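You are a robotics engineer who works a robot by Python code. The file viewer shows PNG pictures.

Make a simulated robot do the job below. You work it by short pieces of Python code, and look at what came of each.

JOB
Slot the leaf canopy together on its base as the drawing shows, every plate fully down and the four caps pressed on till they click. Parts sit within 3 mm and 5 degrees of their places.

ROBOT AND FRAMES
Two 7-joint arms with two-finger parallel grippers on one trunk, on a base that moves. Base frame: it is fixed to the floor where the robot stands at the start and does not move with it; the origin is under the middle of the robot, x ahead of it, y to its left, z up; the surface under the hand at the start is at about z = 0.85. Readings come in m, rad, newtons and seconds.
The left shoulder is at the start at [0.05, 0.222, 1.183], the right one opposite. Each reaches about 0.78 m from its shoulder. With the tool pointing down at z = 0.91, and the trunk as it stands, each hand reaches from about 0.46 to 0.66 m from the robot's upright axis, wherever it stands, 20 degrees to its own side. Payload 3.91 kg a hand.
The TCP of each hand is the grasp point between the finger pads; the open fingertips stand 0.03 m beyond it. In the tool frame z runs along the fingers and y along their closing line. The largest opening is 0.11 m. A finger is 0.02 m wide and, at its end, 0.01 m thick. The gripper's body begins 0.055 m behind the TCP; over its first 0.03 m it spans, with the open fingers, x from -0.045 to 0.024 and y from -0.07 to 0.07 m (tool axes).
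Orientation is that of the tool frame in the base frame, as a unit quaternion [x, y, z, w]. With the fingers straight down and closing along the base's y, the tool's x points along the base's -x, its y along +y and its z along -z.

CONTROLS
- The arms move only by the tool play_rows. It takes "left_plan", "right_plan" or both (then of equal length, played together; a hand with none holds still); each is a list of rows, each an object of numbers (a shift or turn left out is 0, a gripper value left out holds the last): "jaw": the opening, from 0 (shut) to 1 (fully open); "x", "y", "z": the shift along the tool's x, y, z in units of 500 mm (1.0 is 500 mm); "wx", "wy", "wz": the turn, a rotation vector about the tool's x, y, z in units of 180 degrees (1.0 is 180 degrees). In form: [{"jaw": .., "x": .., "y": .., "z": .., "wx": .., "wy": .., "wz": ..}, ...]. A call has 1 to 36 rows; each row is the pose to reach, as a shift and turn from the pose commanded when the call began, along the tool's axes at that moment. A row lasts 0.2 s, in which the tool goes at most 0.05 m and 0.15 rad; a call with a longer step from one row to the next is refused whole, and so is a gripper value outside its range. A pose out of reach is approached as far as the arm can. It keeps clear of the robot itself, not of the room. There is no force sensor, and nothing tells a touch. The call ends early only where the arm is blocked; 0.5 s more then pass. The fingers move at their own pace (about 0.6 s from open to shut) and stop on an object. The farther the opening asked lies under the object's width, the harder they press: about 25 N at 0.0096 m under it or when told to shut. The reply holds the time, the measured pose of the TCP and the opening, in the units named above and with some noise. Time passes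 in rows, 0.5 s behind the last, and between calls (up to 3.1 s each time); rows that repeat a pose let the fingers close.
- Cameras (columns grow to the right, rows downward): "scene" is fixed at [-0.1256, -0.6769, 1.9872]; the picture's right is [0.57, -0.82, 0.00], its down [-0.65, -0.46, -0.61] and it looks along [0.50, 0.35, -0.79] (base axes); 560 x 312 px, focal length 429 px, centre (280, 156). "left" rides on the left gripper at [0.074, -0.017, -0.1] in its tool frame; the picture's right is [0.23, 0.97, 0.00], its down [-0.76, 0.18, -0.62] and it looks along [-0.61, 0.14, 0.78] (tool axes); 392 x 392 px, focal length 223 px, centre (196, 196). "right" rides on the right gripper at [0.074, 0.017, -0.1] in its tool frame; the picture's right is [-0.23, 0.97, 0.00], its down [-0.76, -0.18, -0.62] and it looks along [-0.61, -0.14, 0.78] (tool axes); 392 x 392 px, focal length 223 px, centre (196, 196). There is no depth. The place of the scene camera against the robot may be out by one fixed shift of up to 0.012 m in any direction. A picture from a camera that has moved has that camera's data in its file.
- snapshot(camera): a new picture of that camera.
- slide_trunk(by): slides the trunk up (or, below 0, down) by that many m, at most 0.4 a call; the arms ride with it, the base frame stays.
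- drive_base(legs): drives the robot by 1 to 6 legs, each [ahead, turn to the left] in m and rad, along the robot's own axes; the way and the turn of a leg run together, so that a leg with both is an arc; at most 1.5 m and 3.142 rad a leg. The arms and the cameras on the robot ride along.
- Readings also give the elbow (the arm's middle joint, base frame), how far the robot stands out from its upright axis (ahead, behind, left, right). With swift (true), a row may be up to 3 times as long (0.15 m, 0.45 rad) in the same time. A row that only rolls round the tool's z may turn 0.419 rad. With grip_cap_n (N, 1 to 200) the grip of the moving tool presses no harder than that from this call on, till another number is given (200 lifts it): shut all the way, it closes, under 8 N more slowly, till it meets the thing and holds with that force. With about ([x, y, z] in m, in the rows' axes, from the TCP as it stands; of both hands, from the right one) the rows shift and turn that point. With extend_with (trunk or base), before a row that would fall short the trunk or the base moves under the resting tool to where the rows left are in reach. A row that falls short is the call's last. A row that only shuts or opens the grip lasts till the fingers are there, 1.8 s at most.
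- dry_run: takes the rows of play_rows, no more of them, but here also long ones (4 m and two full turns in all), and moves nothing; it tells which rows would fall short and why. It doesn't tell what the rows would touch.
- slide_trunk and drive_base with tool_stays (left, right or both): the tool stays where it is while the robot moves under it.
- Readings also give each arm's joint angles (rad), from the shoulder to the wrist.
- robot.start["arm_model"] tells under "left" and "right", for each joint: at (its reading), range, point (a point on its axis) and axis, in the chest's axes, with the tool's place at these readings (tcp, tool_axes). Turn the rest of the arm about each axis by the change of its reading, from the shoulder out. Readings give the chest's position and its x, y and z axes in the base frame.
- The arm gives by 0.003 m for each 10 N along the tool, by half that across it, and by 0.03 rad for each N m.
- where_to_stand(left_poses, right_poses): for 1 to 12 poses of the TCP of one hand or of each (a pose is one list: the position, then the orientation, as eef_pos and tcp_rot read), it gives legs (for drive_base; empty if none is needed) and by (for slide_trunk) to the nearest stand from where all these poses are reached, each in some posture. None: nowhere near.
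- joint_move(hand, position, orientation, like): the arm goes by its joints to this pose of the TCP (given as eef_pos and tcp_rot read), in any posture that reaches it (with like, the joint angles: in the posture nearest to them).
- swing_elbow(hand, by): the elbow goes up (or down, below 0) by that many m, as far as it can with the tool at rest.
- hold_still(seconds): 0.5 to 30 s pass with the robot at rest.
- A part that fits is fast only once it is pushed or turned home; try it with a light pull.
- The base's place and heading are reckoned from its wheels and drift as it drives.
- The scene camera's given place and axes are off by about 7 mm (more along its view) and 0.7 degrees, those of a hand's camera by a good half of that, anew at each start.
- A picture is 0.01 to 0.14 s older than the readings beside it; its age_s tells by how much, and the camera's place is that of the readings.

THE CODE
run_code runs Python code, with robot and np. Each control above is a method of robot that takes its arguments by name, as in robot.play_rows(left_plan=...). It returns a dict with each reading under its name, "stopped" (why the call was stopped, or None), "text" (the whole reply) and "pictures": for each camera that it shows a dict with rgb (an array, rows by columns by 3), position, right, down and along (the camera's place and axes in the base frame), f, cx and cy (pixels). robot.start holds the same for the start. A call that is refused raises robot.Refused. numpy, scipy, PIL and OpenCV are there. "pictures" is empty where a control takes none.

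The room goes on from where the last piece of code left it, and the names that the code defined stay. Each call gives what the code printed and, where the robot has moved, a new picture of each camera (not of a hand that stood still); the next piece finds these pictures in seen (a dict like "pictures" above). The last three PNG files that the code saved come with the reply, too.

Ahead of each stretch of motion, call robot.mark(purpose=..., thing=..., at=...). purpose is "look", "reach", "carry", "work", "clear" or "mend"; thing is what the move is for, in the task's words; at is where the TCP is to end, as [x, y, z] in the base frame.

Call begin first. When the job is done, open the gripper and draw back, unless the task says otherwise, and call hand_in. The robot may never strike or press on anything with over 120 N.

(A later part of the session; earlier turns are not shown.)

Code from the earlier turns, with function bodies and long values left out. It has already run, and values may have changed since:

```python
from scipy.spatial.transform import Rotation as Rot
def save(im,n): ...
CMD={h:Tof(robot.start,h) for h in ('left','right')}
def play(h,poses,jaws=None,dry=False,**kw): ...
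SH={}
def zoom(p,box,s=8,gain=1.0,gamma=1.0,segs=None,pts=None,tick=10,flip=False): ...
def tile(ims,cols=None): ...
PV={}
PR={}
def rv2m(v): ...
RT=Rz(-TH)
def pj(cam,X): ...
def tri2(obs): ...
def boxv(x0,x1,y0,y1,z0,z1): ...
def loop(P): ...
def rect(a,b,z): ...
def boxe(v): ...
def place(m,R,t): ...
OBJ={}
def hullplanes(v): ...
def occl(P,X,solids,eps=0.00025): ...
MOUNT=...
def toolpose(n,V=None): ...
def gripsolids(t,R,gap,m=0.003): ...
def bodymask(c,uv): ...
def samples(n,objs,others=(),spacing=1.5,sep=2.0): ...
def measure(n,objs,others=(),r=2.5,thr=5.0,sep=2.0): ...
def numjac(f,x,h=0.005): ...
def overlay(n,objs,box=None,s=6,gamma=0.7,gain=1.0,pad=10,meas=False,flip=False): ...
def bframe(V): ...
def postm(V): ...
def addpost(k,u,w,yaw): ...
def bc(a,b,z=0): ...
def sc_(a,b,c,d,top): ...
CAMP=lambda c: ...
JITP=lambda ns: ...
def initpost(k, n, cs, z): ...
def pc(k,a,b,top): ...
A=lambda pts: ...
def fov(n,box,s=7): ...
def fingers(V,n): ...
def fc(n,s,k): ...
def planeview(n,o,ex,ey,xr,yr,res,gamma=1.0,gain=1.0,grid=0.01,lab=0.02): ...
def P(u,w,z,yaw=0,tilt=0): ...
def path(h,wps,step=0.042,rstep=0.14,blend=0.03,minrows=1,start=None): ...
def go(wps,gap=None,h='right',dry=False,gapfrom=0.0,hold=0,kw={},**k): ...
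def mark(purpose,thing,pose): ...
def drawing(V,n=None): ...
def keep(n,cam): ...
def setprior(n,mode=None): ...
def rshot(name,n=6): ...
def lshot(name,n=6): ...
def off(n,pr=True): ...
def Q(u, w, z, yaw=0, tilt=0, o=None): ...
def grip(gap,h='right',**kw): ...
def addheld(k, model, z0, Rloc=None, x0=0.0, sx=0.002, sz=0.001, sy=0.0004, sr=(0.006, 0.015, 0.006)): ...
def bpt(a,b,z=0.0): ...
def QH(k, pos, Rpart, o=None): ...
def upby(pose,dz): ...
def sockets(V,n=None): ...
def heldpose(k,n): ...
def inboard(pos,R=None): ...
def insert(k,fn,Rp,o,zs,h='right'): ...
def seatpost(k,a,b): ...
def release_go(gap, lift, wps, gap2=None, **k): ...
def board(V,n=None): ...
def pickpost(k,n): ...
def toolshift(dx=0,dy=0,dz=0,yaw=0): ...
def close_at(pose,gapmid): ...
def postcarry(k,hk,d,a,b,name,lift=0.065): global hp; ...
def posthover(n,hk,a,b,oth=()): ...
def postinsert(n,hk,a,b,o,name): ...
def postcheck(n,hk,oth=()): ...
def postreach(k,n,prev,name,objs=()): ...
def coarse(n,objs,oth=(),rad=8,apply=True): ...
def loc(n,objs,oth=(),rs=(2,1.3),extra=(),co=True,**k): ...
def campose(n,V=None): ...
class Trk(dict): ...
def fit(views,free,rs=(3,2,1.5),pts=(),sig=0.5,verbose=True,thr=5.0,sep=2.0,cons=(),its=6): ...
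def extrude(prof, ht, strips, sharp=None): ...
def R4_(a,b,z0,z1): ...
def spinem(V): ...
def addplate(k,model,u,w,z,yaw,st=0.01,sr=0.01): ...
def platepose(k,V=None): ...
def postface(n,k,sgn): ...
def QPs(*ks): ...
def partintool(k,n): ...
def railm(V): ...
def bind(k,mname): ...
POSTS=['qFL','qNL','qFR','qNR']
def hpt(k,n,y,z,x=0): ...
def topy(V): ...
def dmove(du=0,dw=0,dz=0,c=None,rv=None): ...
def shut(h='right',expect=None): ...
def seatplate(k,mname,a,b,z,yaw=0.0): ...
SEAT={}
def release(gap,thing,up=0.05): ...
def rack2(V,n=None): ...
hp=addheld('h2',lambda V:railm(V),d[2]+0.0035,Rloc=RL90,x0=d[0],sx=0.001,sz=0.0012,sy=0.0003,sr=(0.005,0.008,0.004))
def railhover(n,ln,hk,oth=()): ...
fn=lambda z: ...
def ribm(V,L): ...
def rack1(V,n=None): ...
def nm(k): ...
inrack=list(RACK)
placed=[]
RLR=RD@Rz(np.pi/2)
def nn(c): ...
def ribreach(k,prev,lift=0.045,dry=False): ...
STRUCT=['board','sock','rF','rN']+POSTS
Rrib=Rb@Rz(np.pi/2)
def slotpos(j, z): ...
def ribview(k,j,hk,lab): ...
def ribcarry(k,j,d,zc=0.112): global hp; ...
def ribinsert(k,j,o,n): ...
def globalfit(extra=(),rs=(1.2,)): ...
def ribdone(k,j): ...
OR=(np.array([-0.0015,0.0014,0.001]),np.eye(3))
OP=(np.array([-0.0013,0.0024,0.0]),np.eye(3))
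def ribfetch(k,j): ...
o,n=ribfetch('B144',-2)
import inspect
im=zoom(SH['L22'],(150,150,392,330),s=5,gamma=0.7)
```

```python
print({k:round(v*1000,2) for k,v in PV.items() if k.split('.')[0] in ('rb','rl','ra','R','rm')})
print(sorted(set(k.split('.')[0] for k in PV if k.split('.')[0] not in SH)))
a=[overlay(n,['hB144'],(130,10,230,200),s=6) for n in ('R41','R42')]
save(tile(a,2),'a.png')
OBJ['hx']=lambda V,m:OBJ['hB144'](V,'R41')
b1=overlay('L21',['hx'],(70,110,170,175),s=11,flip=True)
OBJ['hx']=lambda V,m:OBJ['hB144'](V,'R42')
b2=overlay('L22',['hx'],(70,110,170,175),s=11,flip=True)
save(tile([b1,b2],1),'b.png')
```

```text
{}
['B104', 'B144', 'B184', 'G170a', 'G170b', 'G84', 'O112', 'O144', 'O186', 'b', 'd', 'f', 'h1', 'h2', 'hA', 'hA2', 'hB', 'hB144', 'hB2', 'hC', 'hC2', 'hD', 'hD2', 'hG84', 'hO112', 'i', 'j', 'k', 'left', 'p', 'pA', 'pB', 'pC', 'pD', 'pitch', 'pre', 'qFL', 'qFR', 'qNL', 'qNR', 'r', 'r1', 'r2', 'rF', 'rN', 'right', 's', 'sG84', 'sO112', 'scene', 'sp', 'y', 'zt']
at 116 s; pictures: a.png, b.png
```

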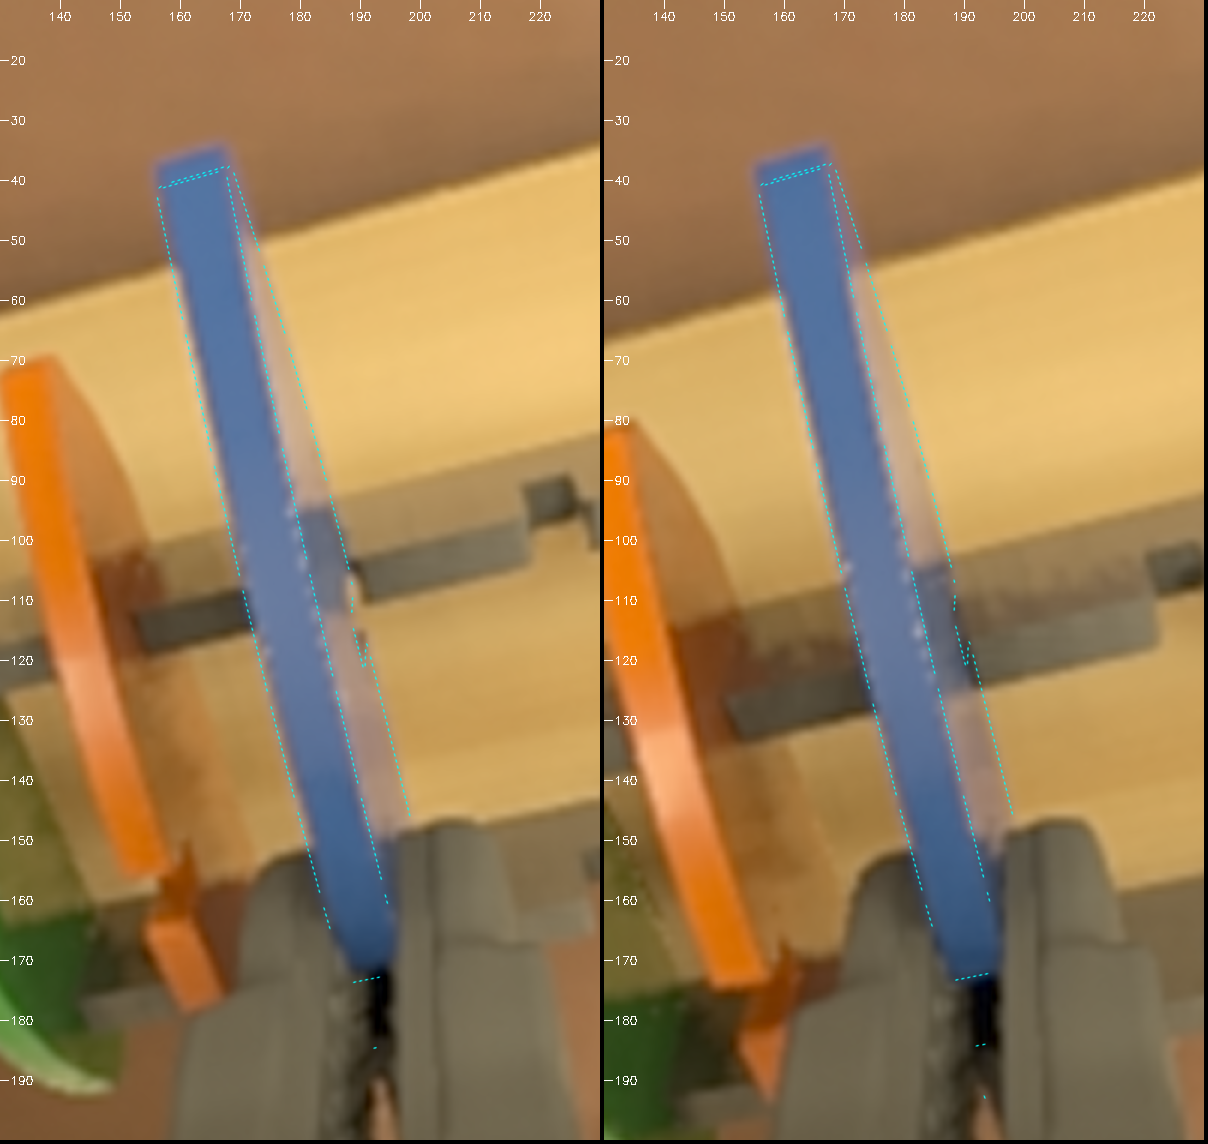

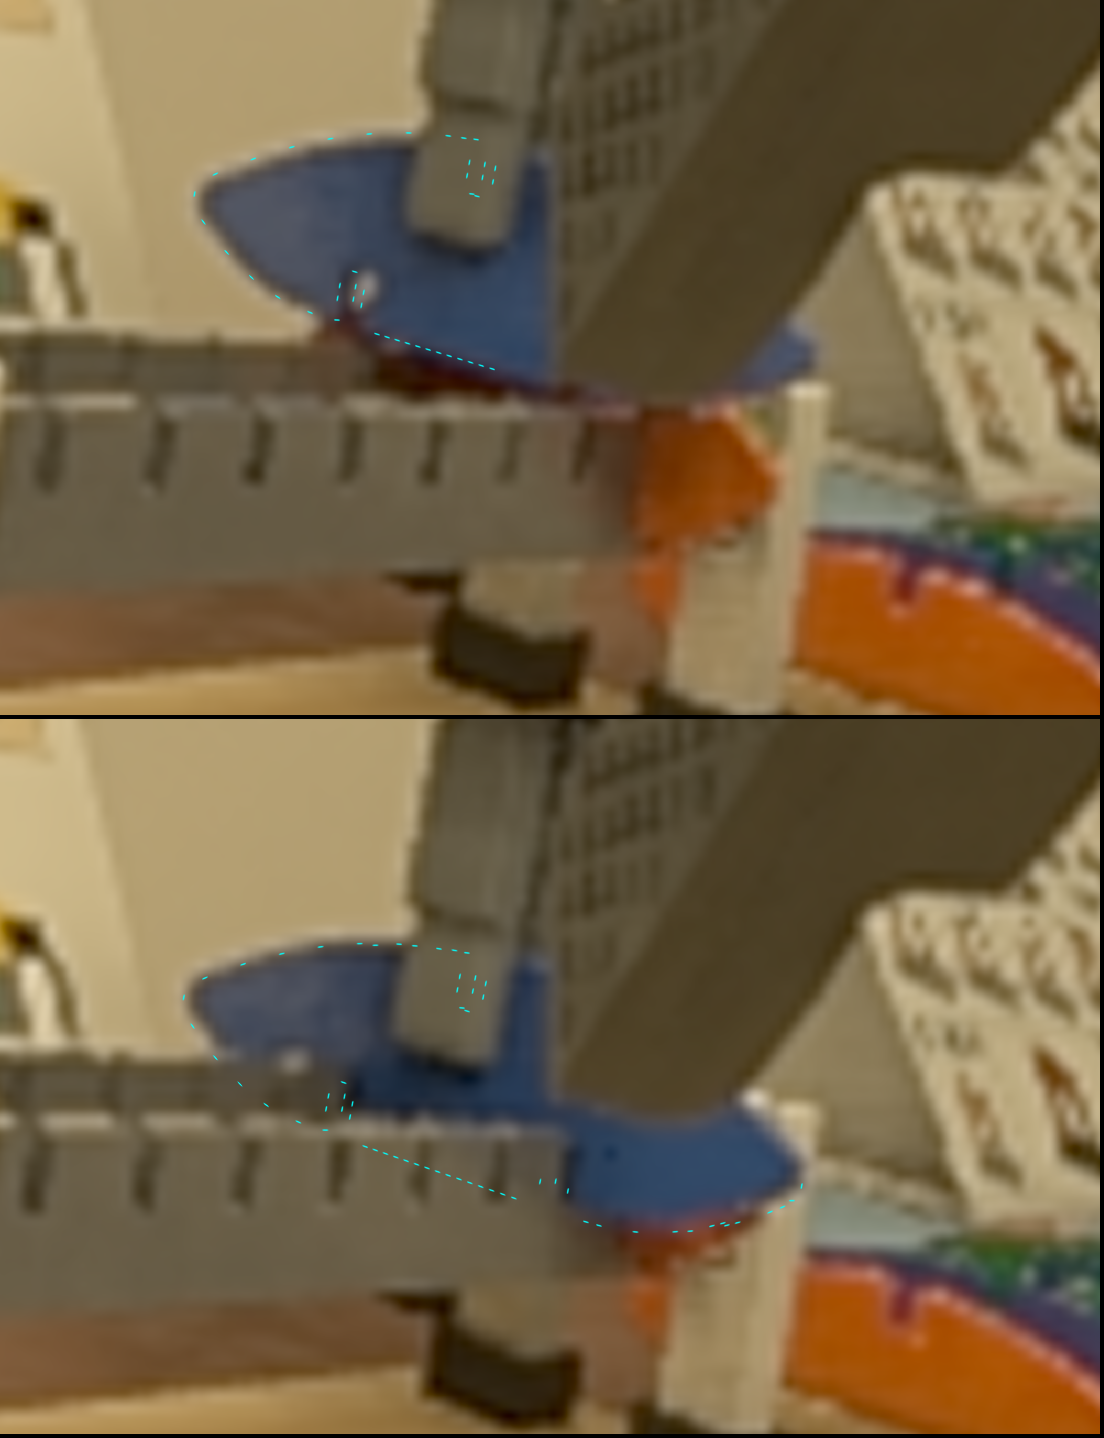

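```python
print({k:round(v*1000,2) for k,v in PV.items() if k.split('.')[0] in ('i','s','j','r')})
print({k:(round(PR[k][0]*1000,2),PR[k][1]) for k in hp})
keep={k:PV[k] for k in hp}
OBJ['hx41']=lambda V,m:OBJ['hB144'](V,'R41'); OBJ['hx42']=lambda V,m:OBJ['hB144'](V,'R42')
for x0 in (0.0012,0.002,0.003):
    PV.update(keep); PV['hB144.x']=x0; PR['hB144.x']=(x0,0.003); PR['hB144.z']=(0.0557,0.001)
    fit({'R41':(['hB144'],STRUCT+placed),'R42':(['hB144'],STRUCT+placed),'L21':(['hx41'],STRUCT+placed),'L22':(['hx42'],STRUCT+placed)},hp,rs=(2,1.5,1.2),thr=3)
for n in ('R41','R42'):
    pos,Rr=heldpose('hB144',n); print(n,inboard(pos)-inboard(slotpos(-2,0)),np.round(Rot.from_matrix(Rr@Rrib.T).as_rotvec()*1000,1))
a=[overlay(n,['hB144'],(130,10,230,200),s=6) for n in ('R41','R42')]
save(tile(a,2),'a.png')
b1=overlay('L21',['hx41'],(70,110,170,175),s=11,flip=True)
b2=overlay('L22',['hx42'],(70,110,170,175),s=11,flip=True)
save(tile([b1,b2],1),'b.png')
```

```text
{'s.a': np.float64(25.97), 's.b': np.float64(143.93), 's.o': np.float64(12.88), 's.ot': np.float64(13.2), 's.i': np.float64(9.93), 's.h': np.float64(18.46), 'r.L': np.float64(163.97), 'r.H': np.float64(29.94), 'r.t': np.float64(2.93), 'r.s': np.float64(3.11), 'r.d': np.float64(14.06), 'r.nb': 143.7, 'r.nw': 9.7, 'r.nd': 5.0, 'r.c': np.float64(1.15), 'r.ch': np.float64(1.44), 'i.H': np.float64(45.91), 'i.He': np.float64(21.83), 'i.Hb': np.float64(16.3), 'i.s0': np.float64(32.59), 'i.t': np.float64(3.13), 'i.s': 3.1, 'i.d': np.float64(11.68), 'i.c': 1.2, 'i.bd': np.float64(11.73), 'i.pw': np.float64(1983.92), 'i.pb': np.float64(2050.45), 'j.z': np.float64(865.55), 'j.L': np.float64(33.94), 'j.u': np.float64(520.01), 'j.w': np.float64(-204.05), 'j.p': 32.0}
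{'hB144.x': (0.79, 0.0006), 'hB144.y': (-0.2, 0.0002), 'hB144.z': (55.15, 0.0006), 'hB144.rx': (0.0, 0.004), 'hB144.ry': (0.0, 0.005), 'hB144.rz': (0.0, 0.003)}
R41/hB144 n=192 med=0.31; R42/hB144 n=193 med=0.19; L21/hx41 n=18 med=0.29; L22/hx42 n=15 med=0.63
hB144.x=-0.57(0.35), hB144.y=-0.09(0.09), hB144.z=55.90(0.34), hB144.rx=4.05(1.89), hB144.ry=-1.25(4.30), hB144.rz=-0.22(1.49)
R41/hB144 n=207 med=0.26; R42/hB144 n=204 med=0.23; L21/hx41 n=18 med=0.11; L22/hx42 n=13 med=0.75
hB144.x=1.30(0.11), hB144.y=-0.12(0.09), hB144.z=56.19(0.33), hB144.rx=5.68(1.75), hB144.ry=-4.16(4.36), hB144.rz=-0.02(1.43)
R41/hB144 n=205 med=0.27; R42/hB144 n=201 med=0.24; L21/hx41 n=18 med=0.10; L22/hx42 n=14 med=0.77
hB144.x=1.31(0.12), hB144.y=-0.12(0.09), hB144.z=56.18(0.33), hB144.rx=5.56(1.77), hB144.ry=-3.97(4.36), hB144.rz=0.10(1.43)
R41 [ 0.88  0.01 85.56] [-3.  -2.2  1.2]
R42 [-2.03 -0.43 65.9 ] [  2.1 -12.3   1. ]
at 116 s; pictures: a.png, b.png
```

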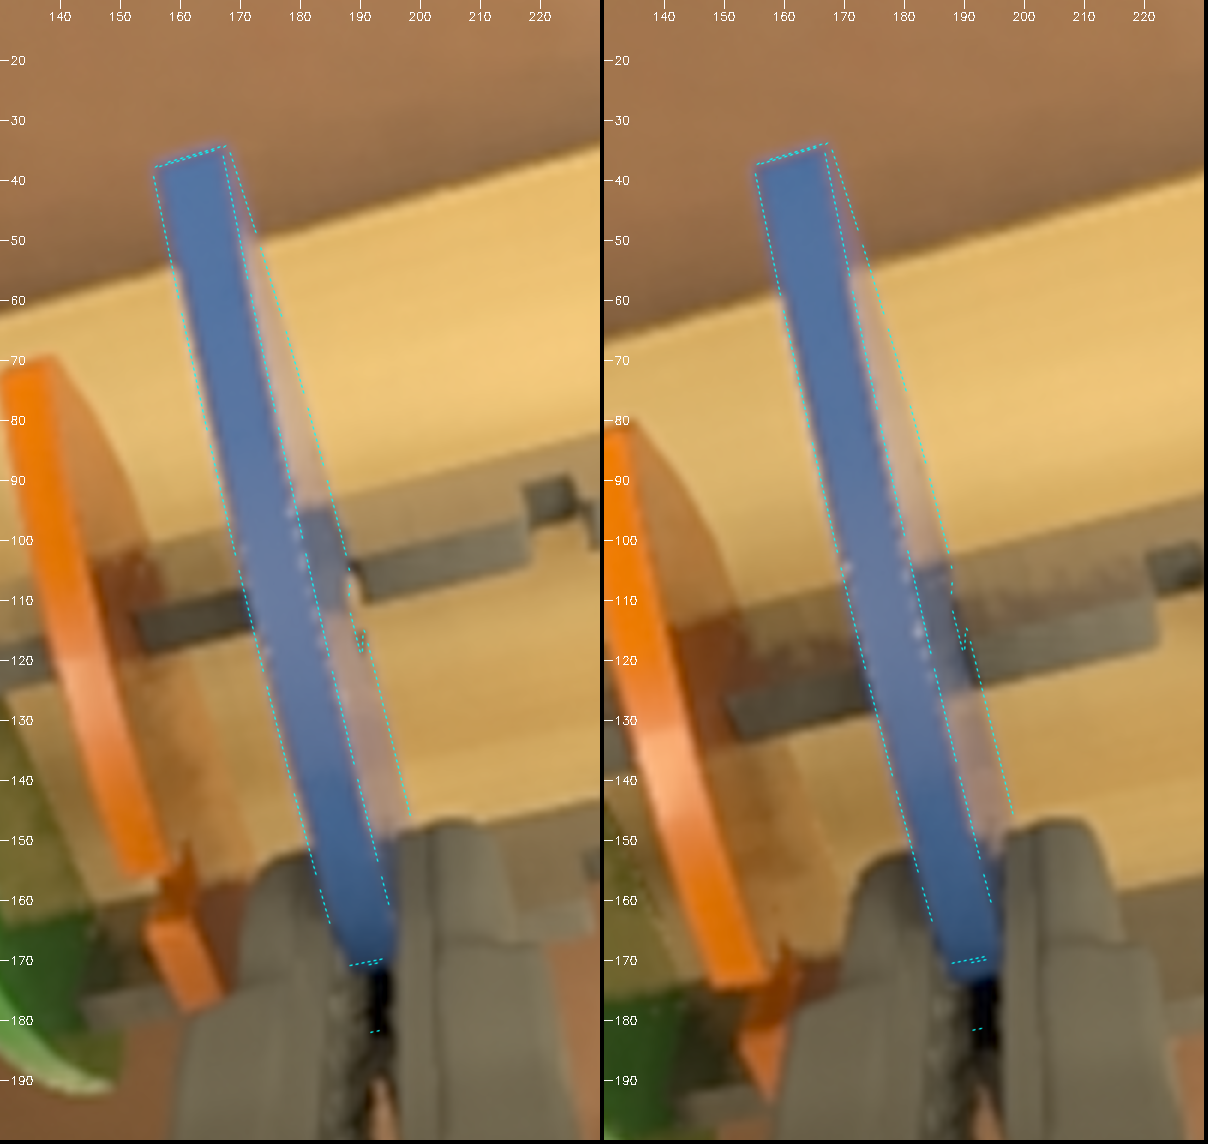

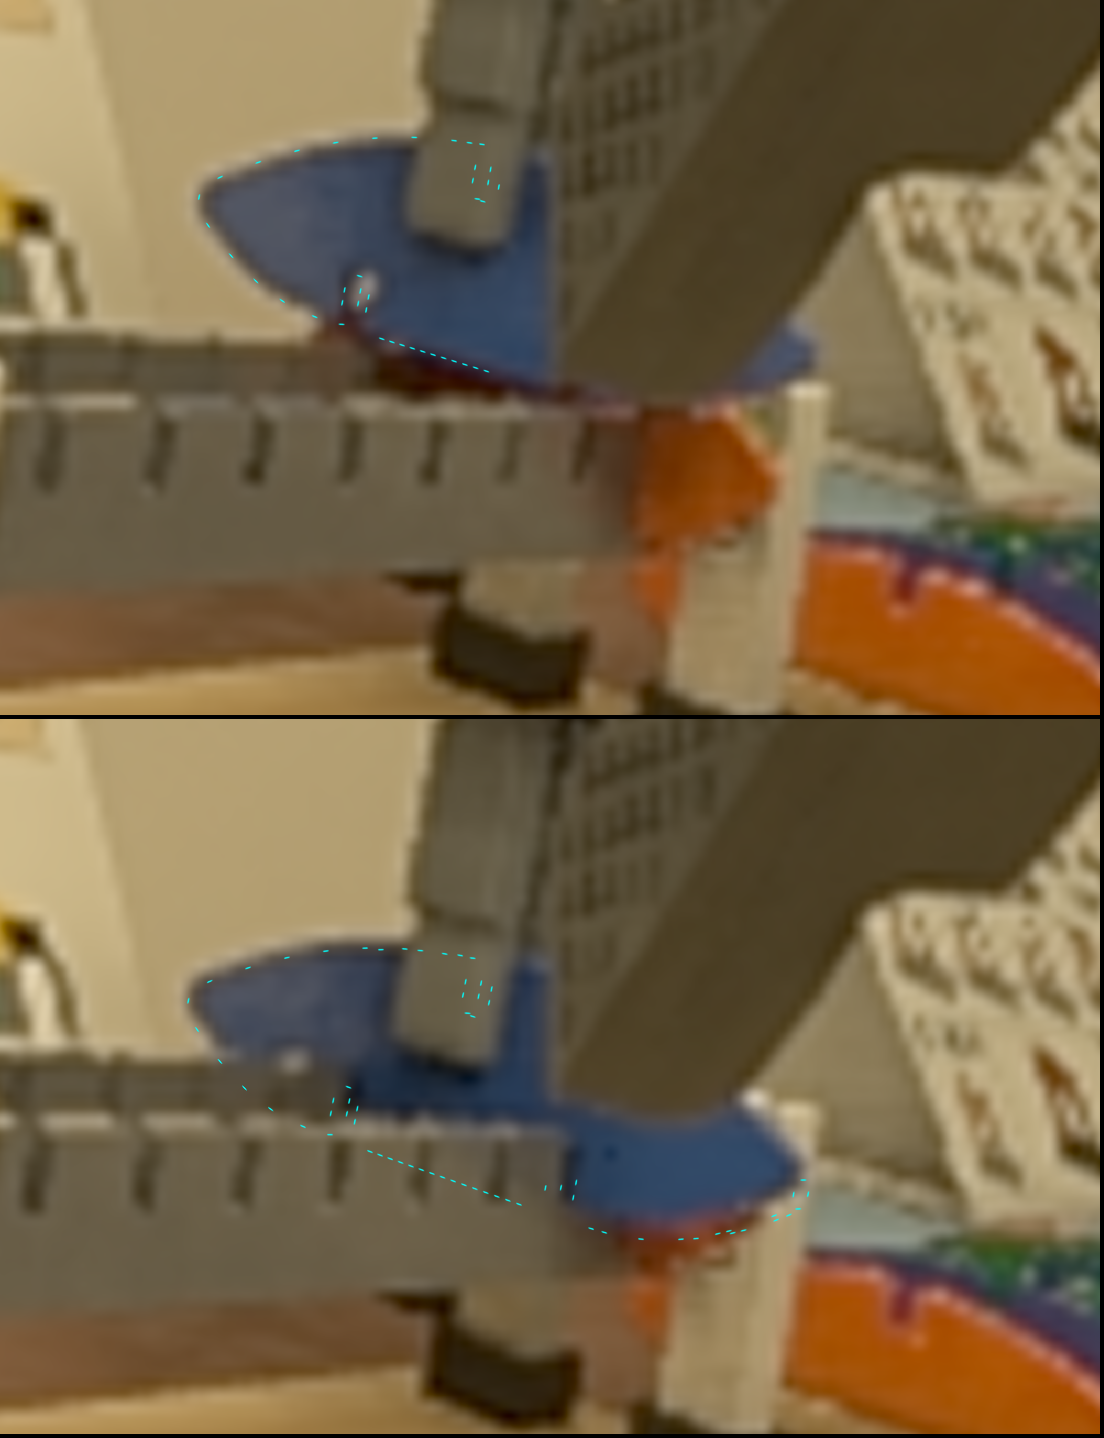

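```python
PR['hB144.x']=(0.0013,0.0005); PR['hB144.z']=(0.055,0.0015); PV['hB144.z']=0.0548
fit({'R42':(['hB144'],STRUCT+placed),'L22':(['hx42'],STRUCT+placed)},hp,rs=(2,1.5,1.2),thr=3)
pos,Rr=heldpose('hB144','R42'); e=inboard(pos)-inboard(slotpos(-2,0)); print(e)
T=dmove(-e[0]/1000*0.9,0.0002,0.0122+0.003)
mark('mend','blue rib 144: ease it up and line its slots up with the rails',T)
play('right',[dmove(0,0,0.010),dmove(-e[0]/1000*0.5,0.0001,0.0145),T])
for k in hp: PR[k]=(PV[k],PR[k][1])
o,n=ribview('B144',-2,'hB144','eased')
```

```text
R42/hB144 n=204 med=0.25; L22/hx42 n=20 med=0.18
hB144.x=0.65(0.30), hB144.y=-0.02(0.10), hB144.z=54.20(0.37), hB144.rx=6.98(2.20), hB144.ry=2.28(4.05), hB144.rz=0.60(1.72)
[-1.38 -0.34 67.88]
t=116.6 stopped None | meas(tab) [0.5375 0.1359 0.9862] err mm [ 0.53 -0.75 -0.29] rot err mrad [0.7 0.6 1.3] gap 0.0052 q [1.11, 1.059, -1.061, 2.075, 1.424, -1.761, 1.676] chest [0.1034, 0.0418, 1.1874]
coarse [ 2.  -0.5]
R43/board n=259 med=0.12; R43/sock n=86 med=0.29; R43/rF n=406 med=0.19; R43/rN n=567 med=0.23; R43/qFR n=95 med=0.29; R43/qNR n=145 med=0.33; R43/sG84 n=107 med=0.25; R43/sO112 n=133 med=0.26; R43/hB144 n=195 med=0.22
hB144.x=0.56(0.37), hB144.y=-0.20(0.12), hB144.z=54.70(0.69), hB144.rx=3.57(2.39), hB144.ry=2.11(4.79), hB144.rz=-0.40(1.77)
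  jitter [ 0.18 -1.96  0.24  2.08  1.7  -0.2 ]
R43 true minus cmd mm [ 1.05 -3.29 -0.  ] mrad [1.5 3.1 1.3]
L23/board n=155 med=0.33; L23/sock n=95 med=0.18; L23/qFL n=75 med=0.16; L23/qNL n=81 med=0.18; L23/qFR n=7 med=0.22; L23/qNR n=36 med=0.16

  jitter [-0.36 -0.61 -0.12 -0.23  0.4  -0.45]
L23 true minus cmd mm [-0.4  -2.06 -0.59] mrad [-0.6 -0.7 -1.3]
eased rib minus slot (u,w,z above base) [-0.53 -0.73 70.42] rot [-0.8  4.9  1.1]
at 117 s; pictures: scene, right, a.png
```

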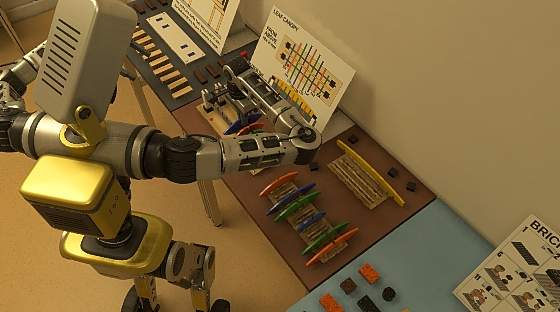

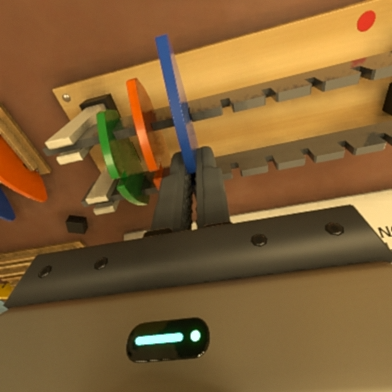

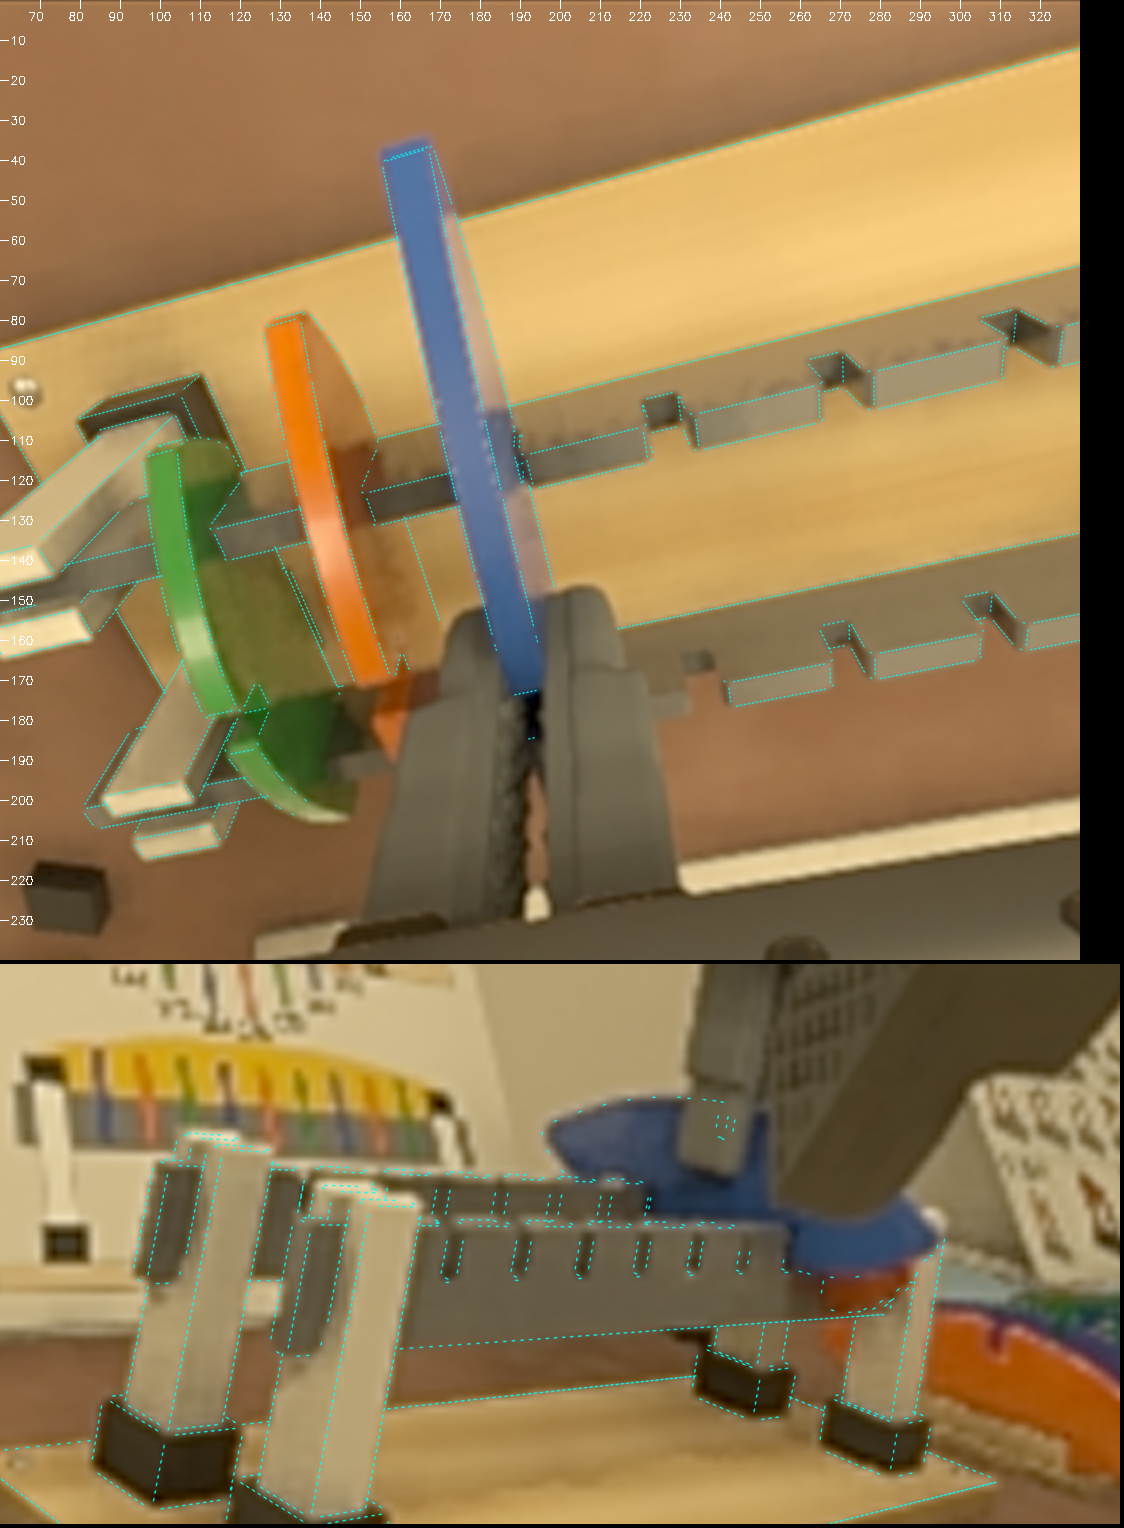

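```python
from scipy.ndimage import map_coordinates
def coledge(n,fn,t0,half=0.004,N=81,ys=(-0.001,0,0.001),V=None):
    # fn(t,y)-> 3D point ; finds t of the 50% colour crossing near t0
    img=SH[n].get('fl',SH[n]['rgb']).astype(float); ts=t0+np.linspace(-half,half,N); pr=0
    for y in ys:
        uv=pj(campose(n),np.array([fn(t,y) for t in ts]))-0.5
        pr=pr+np.stack([map_coordinates(img[...,c],[uv[:,1],uv[:,0]],order=1) for c in range(3)],1)/len(ys)
    a=pr[:N//8].mean(0); b=pr[-N//8:].mean(0); s=(pr-a)@(b-a)/((b-a)@(b-a))
    i=np.argmax(np.convolve(np.gradient(s),np.ones(9),'same')); 
    js=np.where((s[:-1]<0.5)&(s[1:]>=0.5))[0]; j=js[np.argmin(abs(js-i))]
    return ts[j]+(ts[1]-ts[0])*(0.5-s[j])/(s[j+1]-s[j]),np.linalg.norm(b-a)
def tipx(n,posef,L,sgn=-1):
    pos,R=posef; z=PV['i.He']
    return coledge(n,lambda t,y:pos+R@np.array([sgn*t,y,z]),L)
pos,R=heldpose('hB144','R43'); print(R.round(2))
for n_ in ('R41','R42','R43'):
    for sg in (1,-1):
        try: print(n_,sg,tipx(n_,heldpose('hB144',n_),PV['B144.L'],sg))
        except Exception as e: print(n_,sg,e)
for k in ('sG84','sO112'):
    t,R=SEAT[k](PV)
    for n_ in ('R41','R42','R43'):
        for sg in (1,-1):
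            try: print(k,n_,sg,tipx(n_,(t,R),PV[k[1:]+'.L'],sg))
            except Exception as e: print(n_,sg,e)
```

```text
[[ 0.01 -1.    0.  ]
 [ 1.    0.01  0.  ]
 [-0.    0.    1.  ]]
R41 1 (np.float64(0.0730158705918674), np.float64(11.741963836062778))
R41 -1 (np.float64(0.0737889882841128), np.float64(9.872730766703036))
R42 1 (np.float64(0.07406181728950222), np.float64(4.171342715248932))
R42 -1 (np.float64(0.07423316671435445), np.float64(46.15161290248674))
R43 1 (np.float64(0.0702770706940221), np.float64(7.8486617501003995))
R43 -1 (np.float64(0.07447269893985448), np.float64(28.328698761466182))
sG84 R41 1 (np.float64(0.04433481083526179), np.float64(113.58820279955324))
sG84 R41 -1 (np.float64(0.040583366899459086), np.float64(4.179930365875276))
sG84 R42 1 (np.float64(0.039408220621111156), np.float64(64.11491080513498))
sG84 R42 -1 (np.float64(0.041382126657330605), np.float64(6.9489541355345965))
sG84 R43 1 (np.float64(0.03955337655381311), np.float64(92.67456609222576))
sG84 R43 -1 (np.float64(0.04201990541657861), np.float64(7.729135490114367))
sO112 R41 1 (np.float64(0.05268308150288267), np.float64(2.0453190558110728))
sO112 R41 -1 (np.float64(0.05355941340873555), np.float64(87.66999667117237))
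sO112 R42 1 (np.float64(0.057604558394575504), np.float64(2.2389876540926315))
sO112 R42 -1 (np.float64(0.05369454438763403), np.float64(16.30487355565762))
sO112 R43 1 (np.float64(0.059078294647053824), np.float64(0.47222477135498037))
sO112 R43 -1 (np.float64(0.05364356629069134), np.float64(14.966781886498406))
at 117 s; pictures: none, as the robot has not moved
```

```python
def tipx(n,posef,L,sgn=1):
    pos,R=posef; z=PV['i.He']
    return coledge(n,lambda t,y:pos+R@np.array([y,sgn*t,z]),L)
for n_ in ('R41','R42','R43'):
    print(n_,tipx(n_,heldpose('hB144',n_),PV['B144.L']))
for k in ('sG84','sO112'):
    t,R=SEAT[k](PV)
    for n_ in ('R41','R42','R43'):
        print(k,n_,tipx(n_,(t,R),PV[k[1:]+'.L']))
for k,ns in (('hG84',('R35','R36')),('hO112',('R38','R39'))):
    for n_ in ns: print(k,n_,tipx(n_,heldpose(k,n_),PV[k[1:]+'.L']), inboard(heldpose(k,n_)[0]))
```

```text
R41 (np.float64(0.07286429222774582), np.float64(119.20866499643608))
R42 (np.float64(0.07265016083874395), np.float64(116.99224211151258))
R43 (np.float64(0.0729245830467603), np.float64(119.51249427543767))
sG84 R41 (np.float64(0.042050837466957175), np.float64(69.78355006498563))
sG84 R42 (np.float64(0.04289531316110543), np.float64(118.7109968945955))
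sG84 R43 (np.float64(0.04275083125334674), np.float64(119.8564071835928))
sO112 R41 (np.float64(0.05654583557738949), np.float64(94.95886497340888))
sO112 R42 (np.float64(0.05666092354797117), np.float64(95.32610785125293))
sO112 R43 (np.float64(0.05641519216541078), np.float64(94.95171875624848))
hG84 R35 (np.float64(0.04259203920147075), np.float64(108.53979591030755)) [   1.31 -112.28   86.73]
hG84 R36 (np.float64(0.0431046986815578), np.float64(132.52766262006193)) [   0.46 -112.22   57.23]
hO112 R38 (np.float64(0.05667673338364078), np.float64(102.84161748954637)) [  1.23 -84.57  85.89]
hO112 R39 (np.float64(0.05679123265930317), np.float64(99.55357788018253)) [  0.53 -84.15  57.26]
at 117 s; pictures: none, as the robot has not moved
```

```python
def offtab(ns):
    for n_ in ns:
        if n_ not in SH: continue
        t,R=toolpose(n_); c=RT@SH[n_]['cmd'][0]; m=RT@np.array(SH[n_]['r']['right_eef_pos']); m2=SH[n_]['Pg']-(SH[n_]['Rg']@MOUNT['right'][1].T)@MOUNT['right'][0]
        print(n_,np.round(c,4),'read-cmd',np.round((m-c)*1e3,1),'camread-cmd',np.round((m2-c)*1e3,1),'true-cam',np.round((t-m2)*1e3,1),'true-cmd',np.round((t-c)*1e3,1),SH[n_]['r']['chest position'],SH[n_]['r']['robot x, y, heading'])
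offtab(['R%d'%i for i in range(30,44)])
```

```text
R30 [ 0.7457 -0.1995  0.8997] read-cmd [-0.2 -1.6 -0.1] camread-cmd [-0.3 -1.6 -0.4] true-cam [ 0.  -0.4 -0.3] true-cmd [-0.3 -2.  -0.7] [0.1027, 0.0412, 1.1866] [0.1021, 0.0384, 0.383]
R31 [0.5117 0.1918 0.9967] read-cmd [-0.5 -2.4  0.8] camread-cmd [-0.1 -2.1  0.5] true-cam [0.1 0.5 0. ] true-cmd [-0.  -1.6  0.5] [0.1041, 0.0409, 1.1871] [0.1021, 0.0384, 0.383]
R32 [0.5122 0.1913 0.9836] read-cmd [ 0.1 -1.8  0.4] camread-cmd [ 0.2 -2.2  0.4] true-cam [-0.1  0.  -0.2] true-cmd [ 0.1 -2.1  0.2] [0.1042, 0.0409, 1.1871] [0.1021, 0.0384, 0.383]
R33 [0.512  0.1916 0.955 ] read-cmd [ 0.1 -2.1  3.2] camread-cmd [-0.2 -2.   2.9] true-cam [ 0.2 -0.   0.3] true-cmd [ 0.1 -2.   3.2] [0.1036, 0.0408, 1.1873] [0.1021, 0.0384, 0.383]
R34 [ 0.521  -0.107   0.9116] read-cmd [ 0.8 -1.5 -0.6] camread-cmd [ 0.6 -1.3 -0.8] true-cam [ 0.4  0.1 -0.2] true-cmd [ 1.  -1.2 -1. ] [0.103, 0.0422, 1.1874] [0.1021, 0.0384, 0.383]
R35 [0.5379 0.0802 1.0028] read-cmd [ 0.7 -2.4  1.2] camread-cmd [ 1.1 -2.4  0.6] true-cam [-0.2  0.2 -0.1] true-cmd [ 0.9 -2.2  0.4] [0.1028, 0.0419, 1.1886] [0.1021, 0.0383, 0.383]
R36 [0.5365 0.0803 0.97  ] read-cmd [ 0.  -2.2  3.5] camread-cmd [-0.1 -2.3  3.5] true-cam [1.5 0.  0.2] true-cmd [ 1.4 -2.3  3.8] [0.1024, 0.0412, 1.1893] [0.1021, 0.0384, 0.383]
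R37 [ 0.5196 -0.2032  0.912 ] read-cmd [ 1.5 -2.  -0.4] camread-cmd [ 1.3 -2.1 -1.2] true-cam [ 0.5  0.6 -0.2] true-cmd [ 1.8 -1.6 -1.4] [0.1038, 0.0413, 1.1861] [0.1021, 0.0384, 0.383]
R38 [0.5379 0.1083 1.003 ] read-cmd [ 1.4 -1.9  0. ] camread-cmd [ 1.5 -1.9  0.2] true-cam [ 0.4 -0.9  0. ] true-cmd [ 1.9 -2.8  0.2] [0.1032, 0.0419, 1.1882] [0.1021, 0.0383, 0.383]
R39 [0.5371 0.1085 0.971 ] read-cmd [ 0.1 -1.4  3.7] camread-cmd [ 0.6 -1.8  3.6] true-cam [ 1.3 -0.9 -0.1] true-cmd [ 1.9 -2.6  3.6] [0.1027, 0.0419, 1.1884] [0.1021, 0.0383, 0.383]
R40 [ 0.5187 -0.2672  0.9124] read-cmd [ 3.  -0.7 -1.5] camread-cmd [ 2.4 -0.3 -1.6] true-cam [-0.2  0.  -0.3] true-cmd [ 2.2 -0.3 -1.8] [0.1033, 0.0408, 1.1864] [0.1021, 0.0384, 0.383]
R41 [0.5373 0.1366 1.003 ] read-cmd [ 3.4 -0.1  0.1] camread-cmd [ 3.4 -0.8 -0.3] true-cam [-0.6 -1.8  0.4] true-cmd [ 2.8 -2.6  0.1] [0.1031, 0.041, 1.1874] [0.1021, 0.0384, 0.383]
R42 [0.5357 0.1364 0.9713] read-cmd [ 0.8 -1.5 11.9] camread-cmd [ 1.3 -1.4 11.9] true-cam [-0.3 -1.8  0.3] true-cmd [ 0.9 -3.1 12.2] [0.1011, 0.0415, 1.1883] [0.1021, 0.0383, 0.383]
R43 [0.537  0.1366 0.9865] read-cmd [ 0.5 -0.8 -0.3] camread-cmd [ 0.9 -1.3 -0.2] true-cam [ 0.2 -2.   0.2] true-cmd [ 1.1 -3.3 -0. ] [0.1034, 0.0418, 1.1874] [0.1021, 0.0384, 0.383]
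at 117 s; pictures: none, as the robot has not moved
```

```python
PV['hB144.x']+=0.00055; PR['hB144.x']=(PV['hB144.x'],0.0003)
mark('work','blue rib 144 down into the rails',dmove(0.0011,0.0004,-0.0132))
c0=CMD['right']
r=play('right',[dmove(0.0011,0.0004,-0.0003),dmove(0.0011,0.0004,-0.003),dmove(0.0011,0.0004,-0.0065)])
ez=r['right_eef_pos'][2]-CMD['right'][0][2]; print('ez',ez)
if ez<0.0022:
    play('right',[dmove(0,0,-0.004),dmove(0,0,-0.0075),dmove(0,0,-0.0100)])
o,n=ribview('B144',-2,'hB144','seated')
```

```text
t=117.6 stopped None | meas(tab) [0.5398 0.1363 0.9797] err mm [ 1.73 -0.77 -0.29] rot err mrad [ 1.  -1.4 -0.7] gap 0.0052 q [1.096, 1.059, -1.068, 2.068, 1.408, -1.747, 1.67] chest [0.1033, 0.0418, 1.1876]
ez -0.0002851687923404178
t=118.5 stopped None | meas(tab) [0.5389 0.1358 0.9712] err mm [ 0.82 -1.19  1.21] rot err mrad [-2.9 -2.   1.3] gap 0.0052 q [1.08, 1.054, -1.079, 2.063, 1.386, -1.733, 1.669] chest [0.103, 0.0416, 1.1877]
coarse [ 1.5 -1.5]
R44/board n=268 med=0.15; R44/sock n=87 med=0.48; R44/rF n=284 med=0.29; R44/rN n=601 med=0.22; R44/qFR n=99 med=0.34; R44/qNR n=159 med=0.40; R44/sG84 n=150 med=0.42; R44/sO112 n=136 med=0.25; R44/hB144 n=195 med=0.23
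hB144.x=0.94(0.26), hB144.y=-0.12(0.12), hB144.z=54.00(0.63), hB144.rx=3.86(2.28), hB144.ry=3.09(4.77), hB144.rz=0.41(1.75)
  jitter [ 0.62 -1.9   0.32  2.69  1.26 -0.89]
R44 true minus cmd mm [ 1.31 -3.16  1.71] mrad [0.5 0.  1.1]
L24/board n=154 med=0.26; L24/sock n=96 med=0.22; L24/qFL n=72 med=0.24; L24/qNL n=80 med=0.21; L24/qFR n=8 med=0.24; L24/qNR n=31 med=0.16

  jitter [-0.59 -0.8  -0.15 -0.41  0.33 -0.67]
L24 true minus cmd mm [-0.77 -2.5  -0.63] mrad [-0.3 -0.9 -0.5]
seated rib minus slot (u,w,z above base) [ 0.6  -0.16 56.34] rot [-2.   2.9  0.1]
at 118 s; pictures: scene, right, a.png
```

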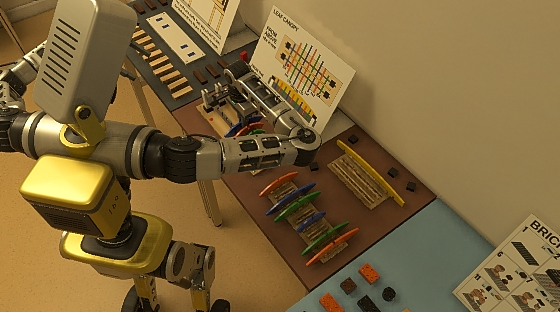

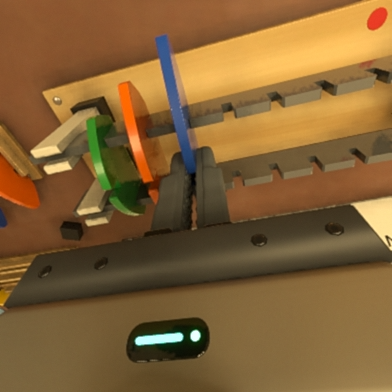

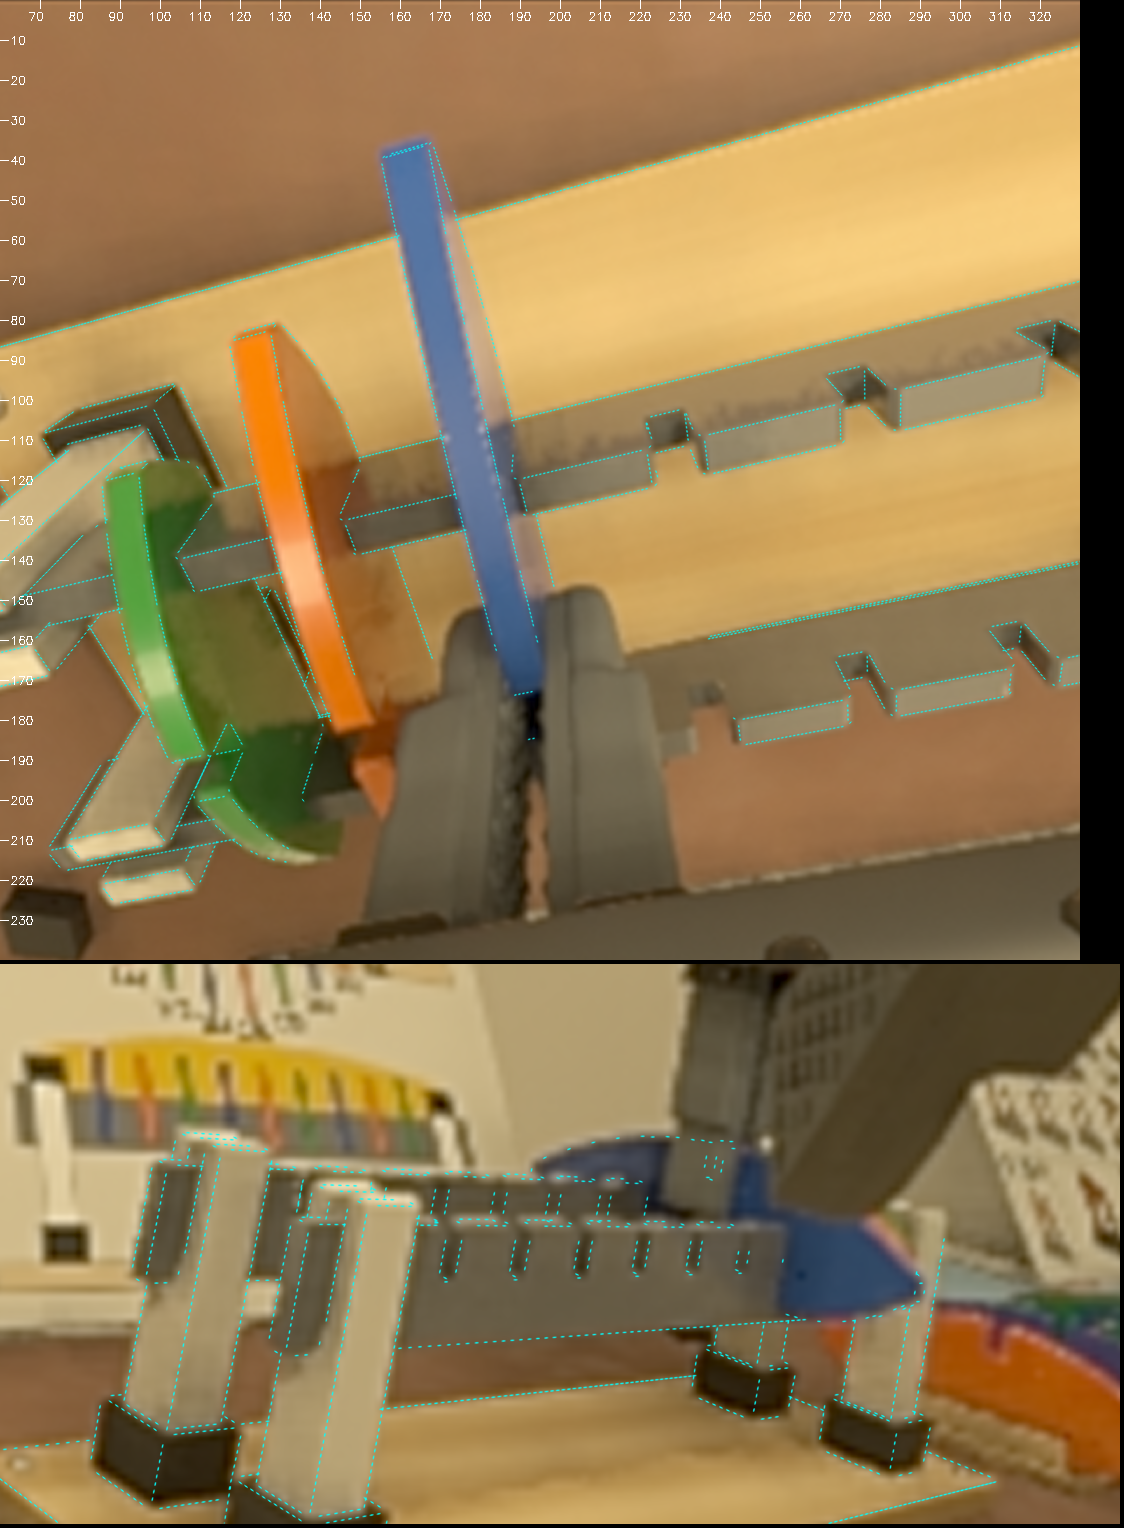

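```python
STEADY=np.array([0.0006,-0.0014,0.0])
def camread(n):
    p=SH[n]; return p['Pg']-(p['Rg']@MOUNT['right'][1].T)@MOUNT['right'][0]
def osteady(n,o):
    t,R=toolpose(n); d=(t-camread(n))+STEADY; d[2]=-o[0][2]*0.5
    return (-d,o[1])
def ribview(k,j,hk,lab):
    n=nn('R'); ln=nn('L'); rshot(n,8); SH[n]['margin']=0.0008; lshot(ln,8)
    o=loc(n,STRUCT+['draw']+placed+[hk],extra=hp,thr=3)
    OBJ['hx']=lambda V,m:OBJ[hk](V,n)
    loc(ln,['board','sock']+POSTS,['hx','rF','rN']+placed,co=False)
    fit({n:([hk],STRUCT+placed),ln:(['hx'],STRUCT+placed)},hp,rs=(2,1.3),thr=3)
    L=PV[k+'.L']
    if L<0.075:
        tx=tipx(n,heldpose(hk,n),L); print('tip excess mm',round((tx[0]-L-0.0007)*1000,2),tx[1])
    pos,Rr=heldpose(hk,n); print(lab,'rib minus slot (u,w,z above base)',inboard(pos)-inboard(slotpos(j,0)),'rot',np.round(Rot.from_matrix(Rr@Rrib.T).as_rotvec()*1000,1))
    offtab([n])
    save(tile([overlay(n,STRUCT+placed+[hk],(60,0,330,240),s=4),overlay(ln,['hx']+STRUCT+placed,(70,95,230,175),s=7,flip=True)],1),'a.png')
    return o,n
def ribcarry(k,j,d,zc=0.112):
    global hp
    shut(expect=0.0057)
    n=nn('R'); rshot(n,8); loc(n,[q for q in inrack if q!=k]+['rack1'],[k],thr=3); d,Rl=partintool(k,n); print('rib in tool after closing',d*1000); offtab([n])
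    inrack.remove(k); hk='h'+k
    hp=addheld(hk,globals()['m'+k],d[2],Rloc=RLR,x0=d[0],sx=0.0005,sz=0.0005,sy=0.0002,sr=(0.004,0.005,0.003)); PV[hk+'.y']=-0.0002; PR[hk+'.y']=(-0.0002,0.0002)
    H=QH(hk,slotpos(j,0.0865),Rrib,OP); c=CMD['right']; top=H[0][2]+zc-0.0865
    mark('carry',nm(k)+' to its slots',upby(H,-0.03))
    ps=[upby(c,0.006)]
    ps+=path('right',[upby(c,0.058),dmove(0,0.035,top-c[0][2]),upby(H,top-H[0][2]),H],start=ps[-1],blend=0.015,step=0.04)
    play('right',ps)
    return ribview(k,j,hk,'hover')
print(OR,OP)
print({k:np.round([PV[k+'.'+a]*1000 for a in ('L','u','w','z','yaw','lean','roll')],1) for k in inrack})
```

```text
(array([-0.0015,  0.0014,  0.001 ]), array([[1., 0., 0.],
       [0., 1., 0.],
       [0., 0., 1.]])) (array([-0.0013,  0.0024,  0.    ]), array([[1., 0., 0.],
       [0., 1., 0.],
       [0., 0., 1.]]))
{'O144': array([  72. ,  521.2,  -76.5,  855.6, 1562.9,    0.1,   -1. ]), 'B184': array([  91.6,  521. , -140.5,  855.6, 1563.8,    0.4,   -1.2]), 'G170a': array([  84.8,  520.7, -172.5,  855.6, 1564.4,    1.2,    0.5]), 'B104': array([  51.5,  520.4, -236.5,  855.5, 1565.3,    4.5,   -1.7]), 'G170b': array([  84.4,  520.2, -300.4,  855.7, 1565.4,    0.6,   -0.7]), 'O186': array([  92.9,  519.4, -332.4,  855.4, 1563.9,    0.1,    0.3])}
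at 118 s; pictures: none, as the robot has not moved
```

```python
PV['G170b.L']=0.0848
OR=(np.array([-0.0012,0.0012,0.0006]),np.eye(3)); OP=(np.array([-0.0012,0.003,0.0]),np.eye(3))
ribdone('B144',-2); o,n=ribfetch('G170b',-1)
```

```text
t=119.0 stopped None | meas(tab) [0.5387 0.1354 0.97  ] err mm [ 0.67 -1.67  0.01] rot err mrad [-4.6 -4.3  1.3] gap 0.0155 q [1.079, 1.054, -1.08, 2.065, 1.382, -1.73, 1.669] chest [0.1032, 0.0418, 1.1876]
t=122.4 stopped None | meas(tab) [ 0.5189 -0.2991  0.9125] err mm [-0.04  0.1   0.18] rot err mrad [ 0.7 -3.9 -1.6] gap 0.0205 q [1.248, 2.368, -1.812, 1.977, 1.609, -1.051, 0.302] chest [0.1014, 0.041, 1.1855]
coarse [-1.  -1.5]
R45/B184 n=2 med=0.79; R45/G170a n=78 med=0.60; R45/B104 n=187 med=0.41; R45/G170b n=326 med=0.26; R45/O186 n=278 med=0.20; R45/rack1 n=702 med=0.55

  jitter [ 0.22  0.07  0.64  0.99  1.06 -0.18]
R45 true minus cmd mm [-0.11  0.03  0.02] mrad [ 0.8 -1.6 -0.5]
rib in tool [-1.2261 -1.2696 56.6239] [ 1.4557  0.8609 -0.5049]
t=123.0 stopped None | meas(tab) [ 0.5185 -0.2995  0.913 ] err mm [-0.41 -0.35  0.68] rot err mrad [-1.3 -4.3 -1.6] gap 0.0054 q [1.248, 2.37, -1.806, 1.979, 1.609, -1.054, 0.302] chest [0.1014, 0.0409, 1.1855]
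coarse [-0.5 -1. ]
R46/B184 n=3 med=0.40; R46/G170a n=81 med=0.44; R46/B104 n=191 med=0.44; R46/O186 n=286 med=0.17; R46/rack1 n=741 med=0.54

  jitter [ 0.42  0.02  0.49  0.35  1.44 -1.05]
R46 true minus cmd mm [ 0.14 -0.12  1.03] mrad [-1.3 -1.5 -1.1]
rib in tool after closing [-0.9784 -0.9985 57.6356]
R46 [ 0.519  -0.2992  0.9123] read-cmd [-0.4 -0.3  0.7] camread-cmd [-0.3 -0.1  0.5] true-cam [0.4 0.  0.5] true-cmd [ 0.1 -0.1  1. ] [0.1014, 0.0409, 1.1855] [0.1021, 0.0383, 0.383]
t=126.9 stopped None | meas(tab) [0.5338 0.1636 1.0059] err mm [-2.04 -1.62  0.41] rot err mrad [ 0.7 -3.9  0.7] gap 0.0054 q [1.218, 0.955, -1.112, 2.011, 1.452, -1.806, 1.726] chest [0.1027, 0.0411, 1.1879]
coarse [ 1.  -0.5]
R47/board n=234 med=0.12; R47/sock n=247 med=0.35; R47/rF n=392 med=0.18; R47/rN n=562 med=0.26; R47/qFL n=41 med=0.45; R47/qNL n=11 med=0.28; R47/qFR n=75 med=0.28; R47/qNR n=124 med=0.31; R47/draw n=6 med=0.15; R47/sG84 n=102 med=0.28; R47/sO112 n=149 med=0.13; R47/sB144 n=181 med=0.30; R47/hG170b n=255 med=0.26
hG170b.x=-0.45(0.16), hG170b.y=-0.07(0.12), hG170b.z=57.92(0.42), hG170b.rx=5.30(2.29), hG170b.ry=-2.32(4.73), hG170b.rz=1.32(1.61)
  jitter [ 0.62 -1.44  0.75  2.18  2.18  1.56]
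R47 true minus cmd mm [-1.24 -2.72  1.06] mrad [ 2.7 -1.3  1.8]
L25/board n=154 med=0.32; L25/sock n=95 med=0.17; L25/qFL n=73 med=0.22; L25/qNL n=79 med=0.19; L25/qFR n=7 med=0.27; L25/qNR n=33 med=0.20

  jitter [-0.44 -0.66 -0.1  -0.16  0.44 -0.88]
L25 true minus cmd mm [-0.53 -2.11 -0.93] mrad [-0.9 -0.1 -0.5]
R47/hG170b n=252 med=0.26; L25/hx n=23 med=0.13
hG170b.x=-0.41(0.13), hG170b.y=-0.08(0.11), hG170b.z=58.17(0.28), hG170b.rx=5.18(2.24), hG170b.ry=-1.13(4.23), hG170b.rz=1.14(1.56)
hover rib minus slot (u,w,z above base) [-2.93  0.54 87.03] rot [-2.5 -2.4  0.6]
R47 [0.5359 0.1652 1.0055] read-cmd [-2.  -1.6  0.4] camread-cmd [-1.9 -1.3  0.3] true-cam [ 0.6 -1.4  0.8] true-cmd [-1.2 -2.7  1.1] [0.1027, 0.0411, 1.1879] [0.1021, 0.0384, 0.383]
at 127 s; pictures: scene, right, b.png, a.png
```

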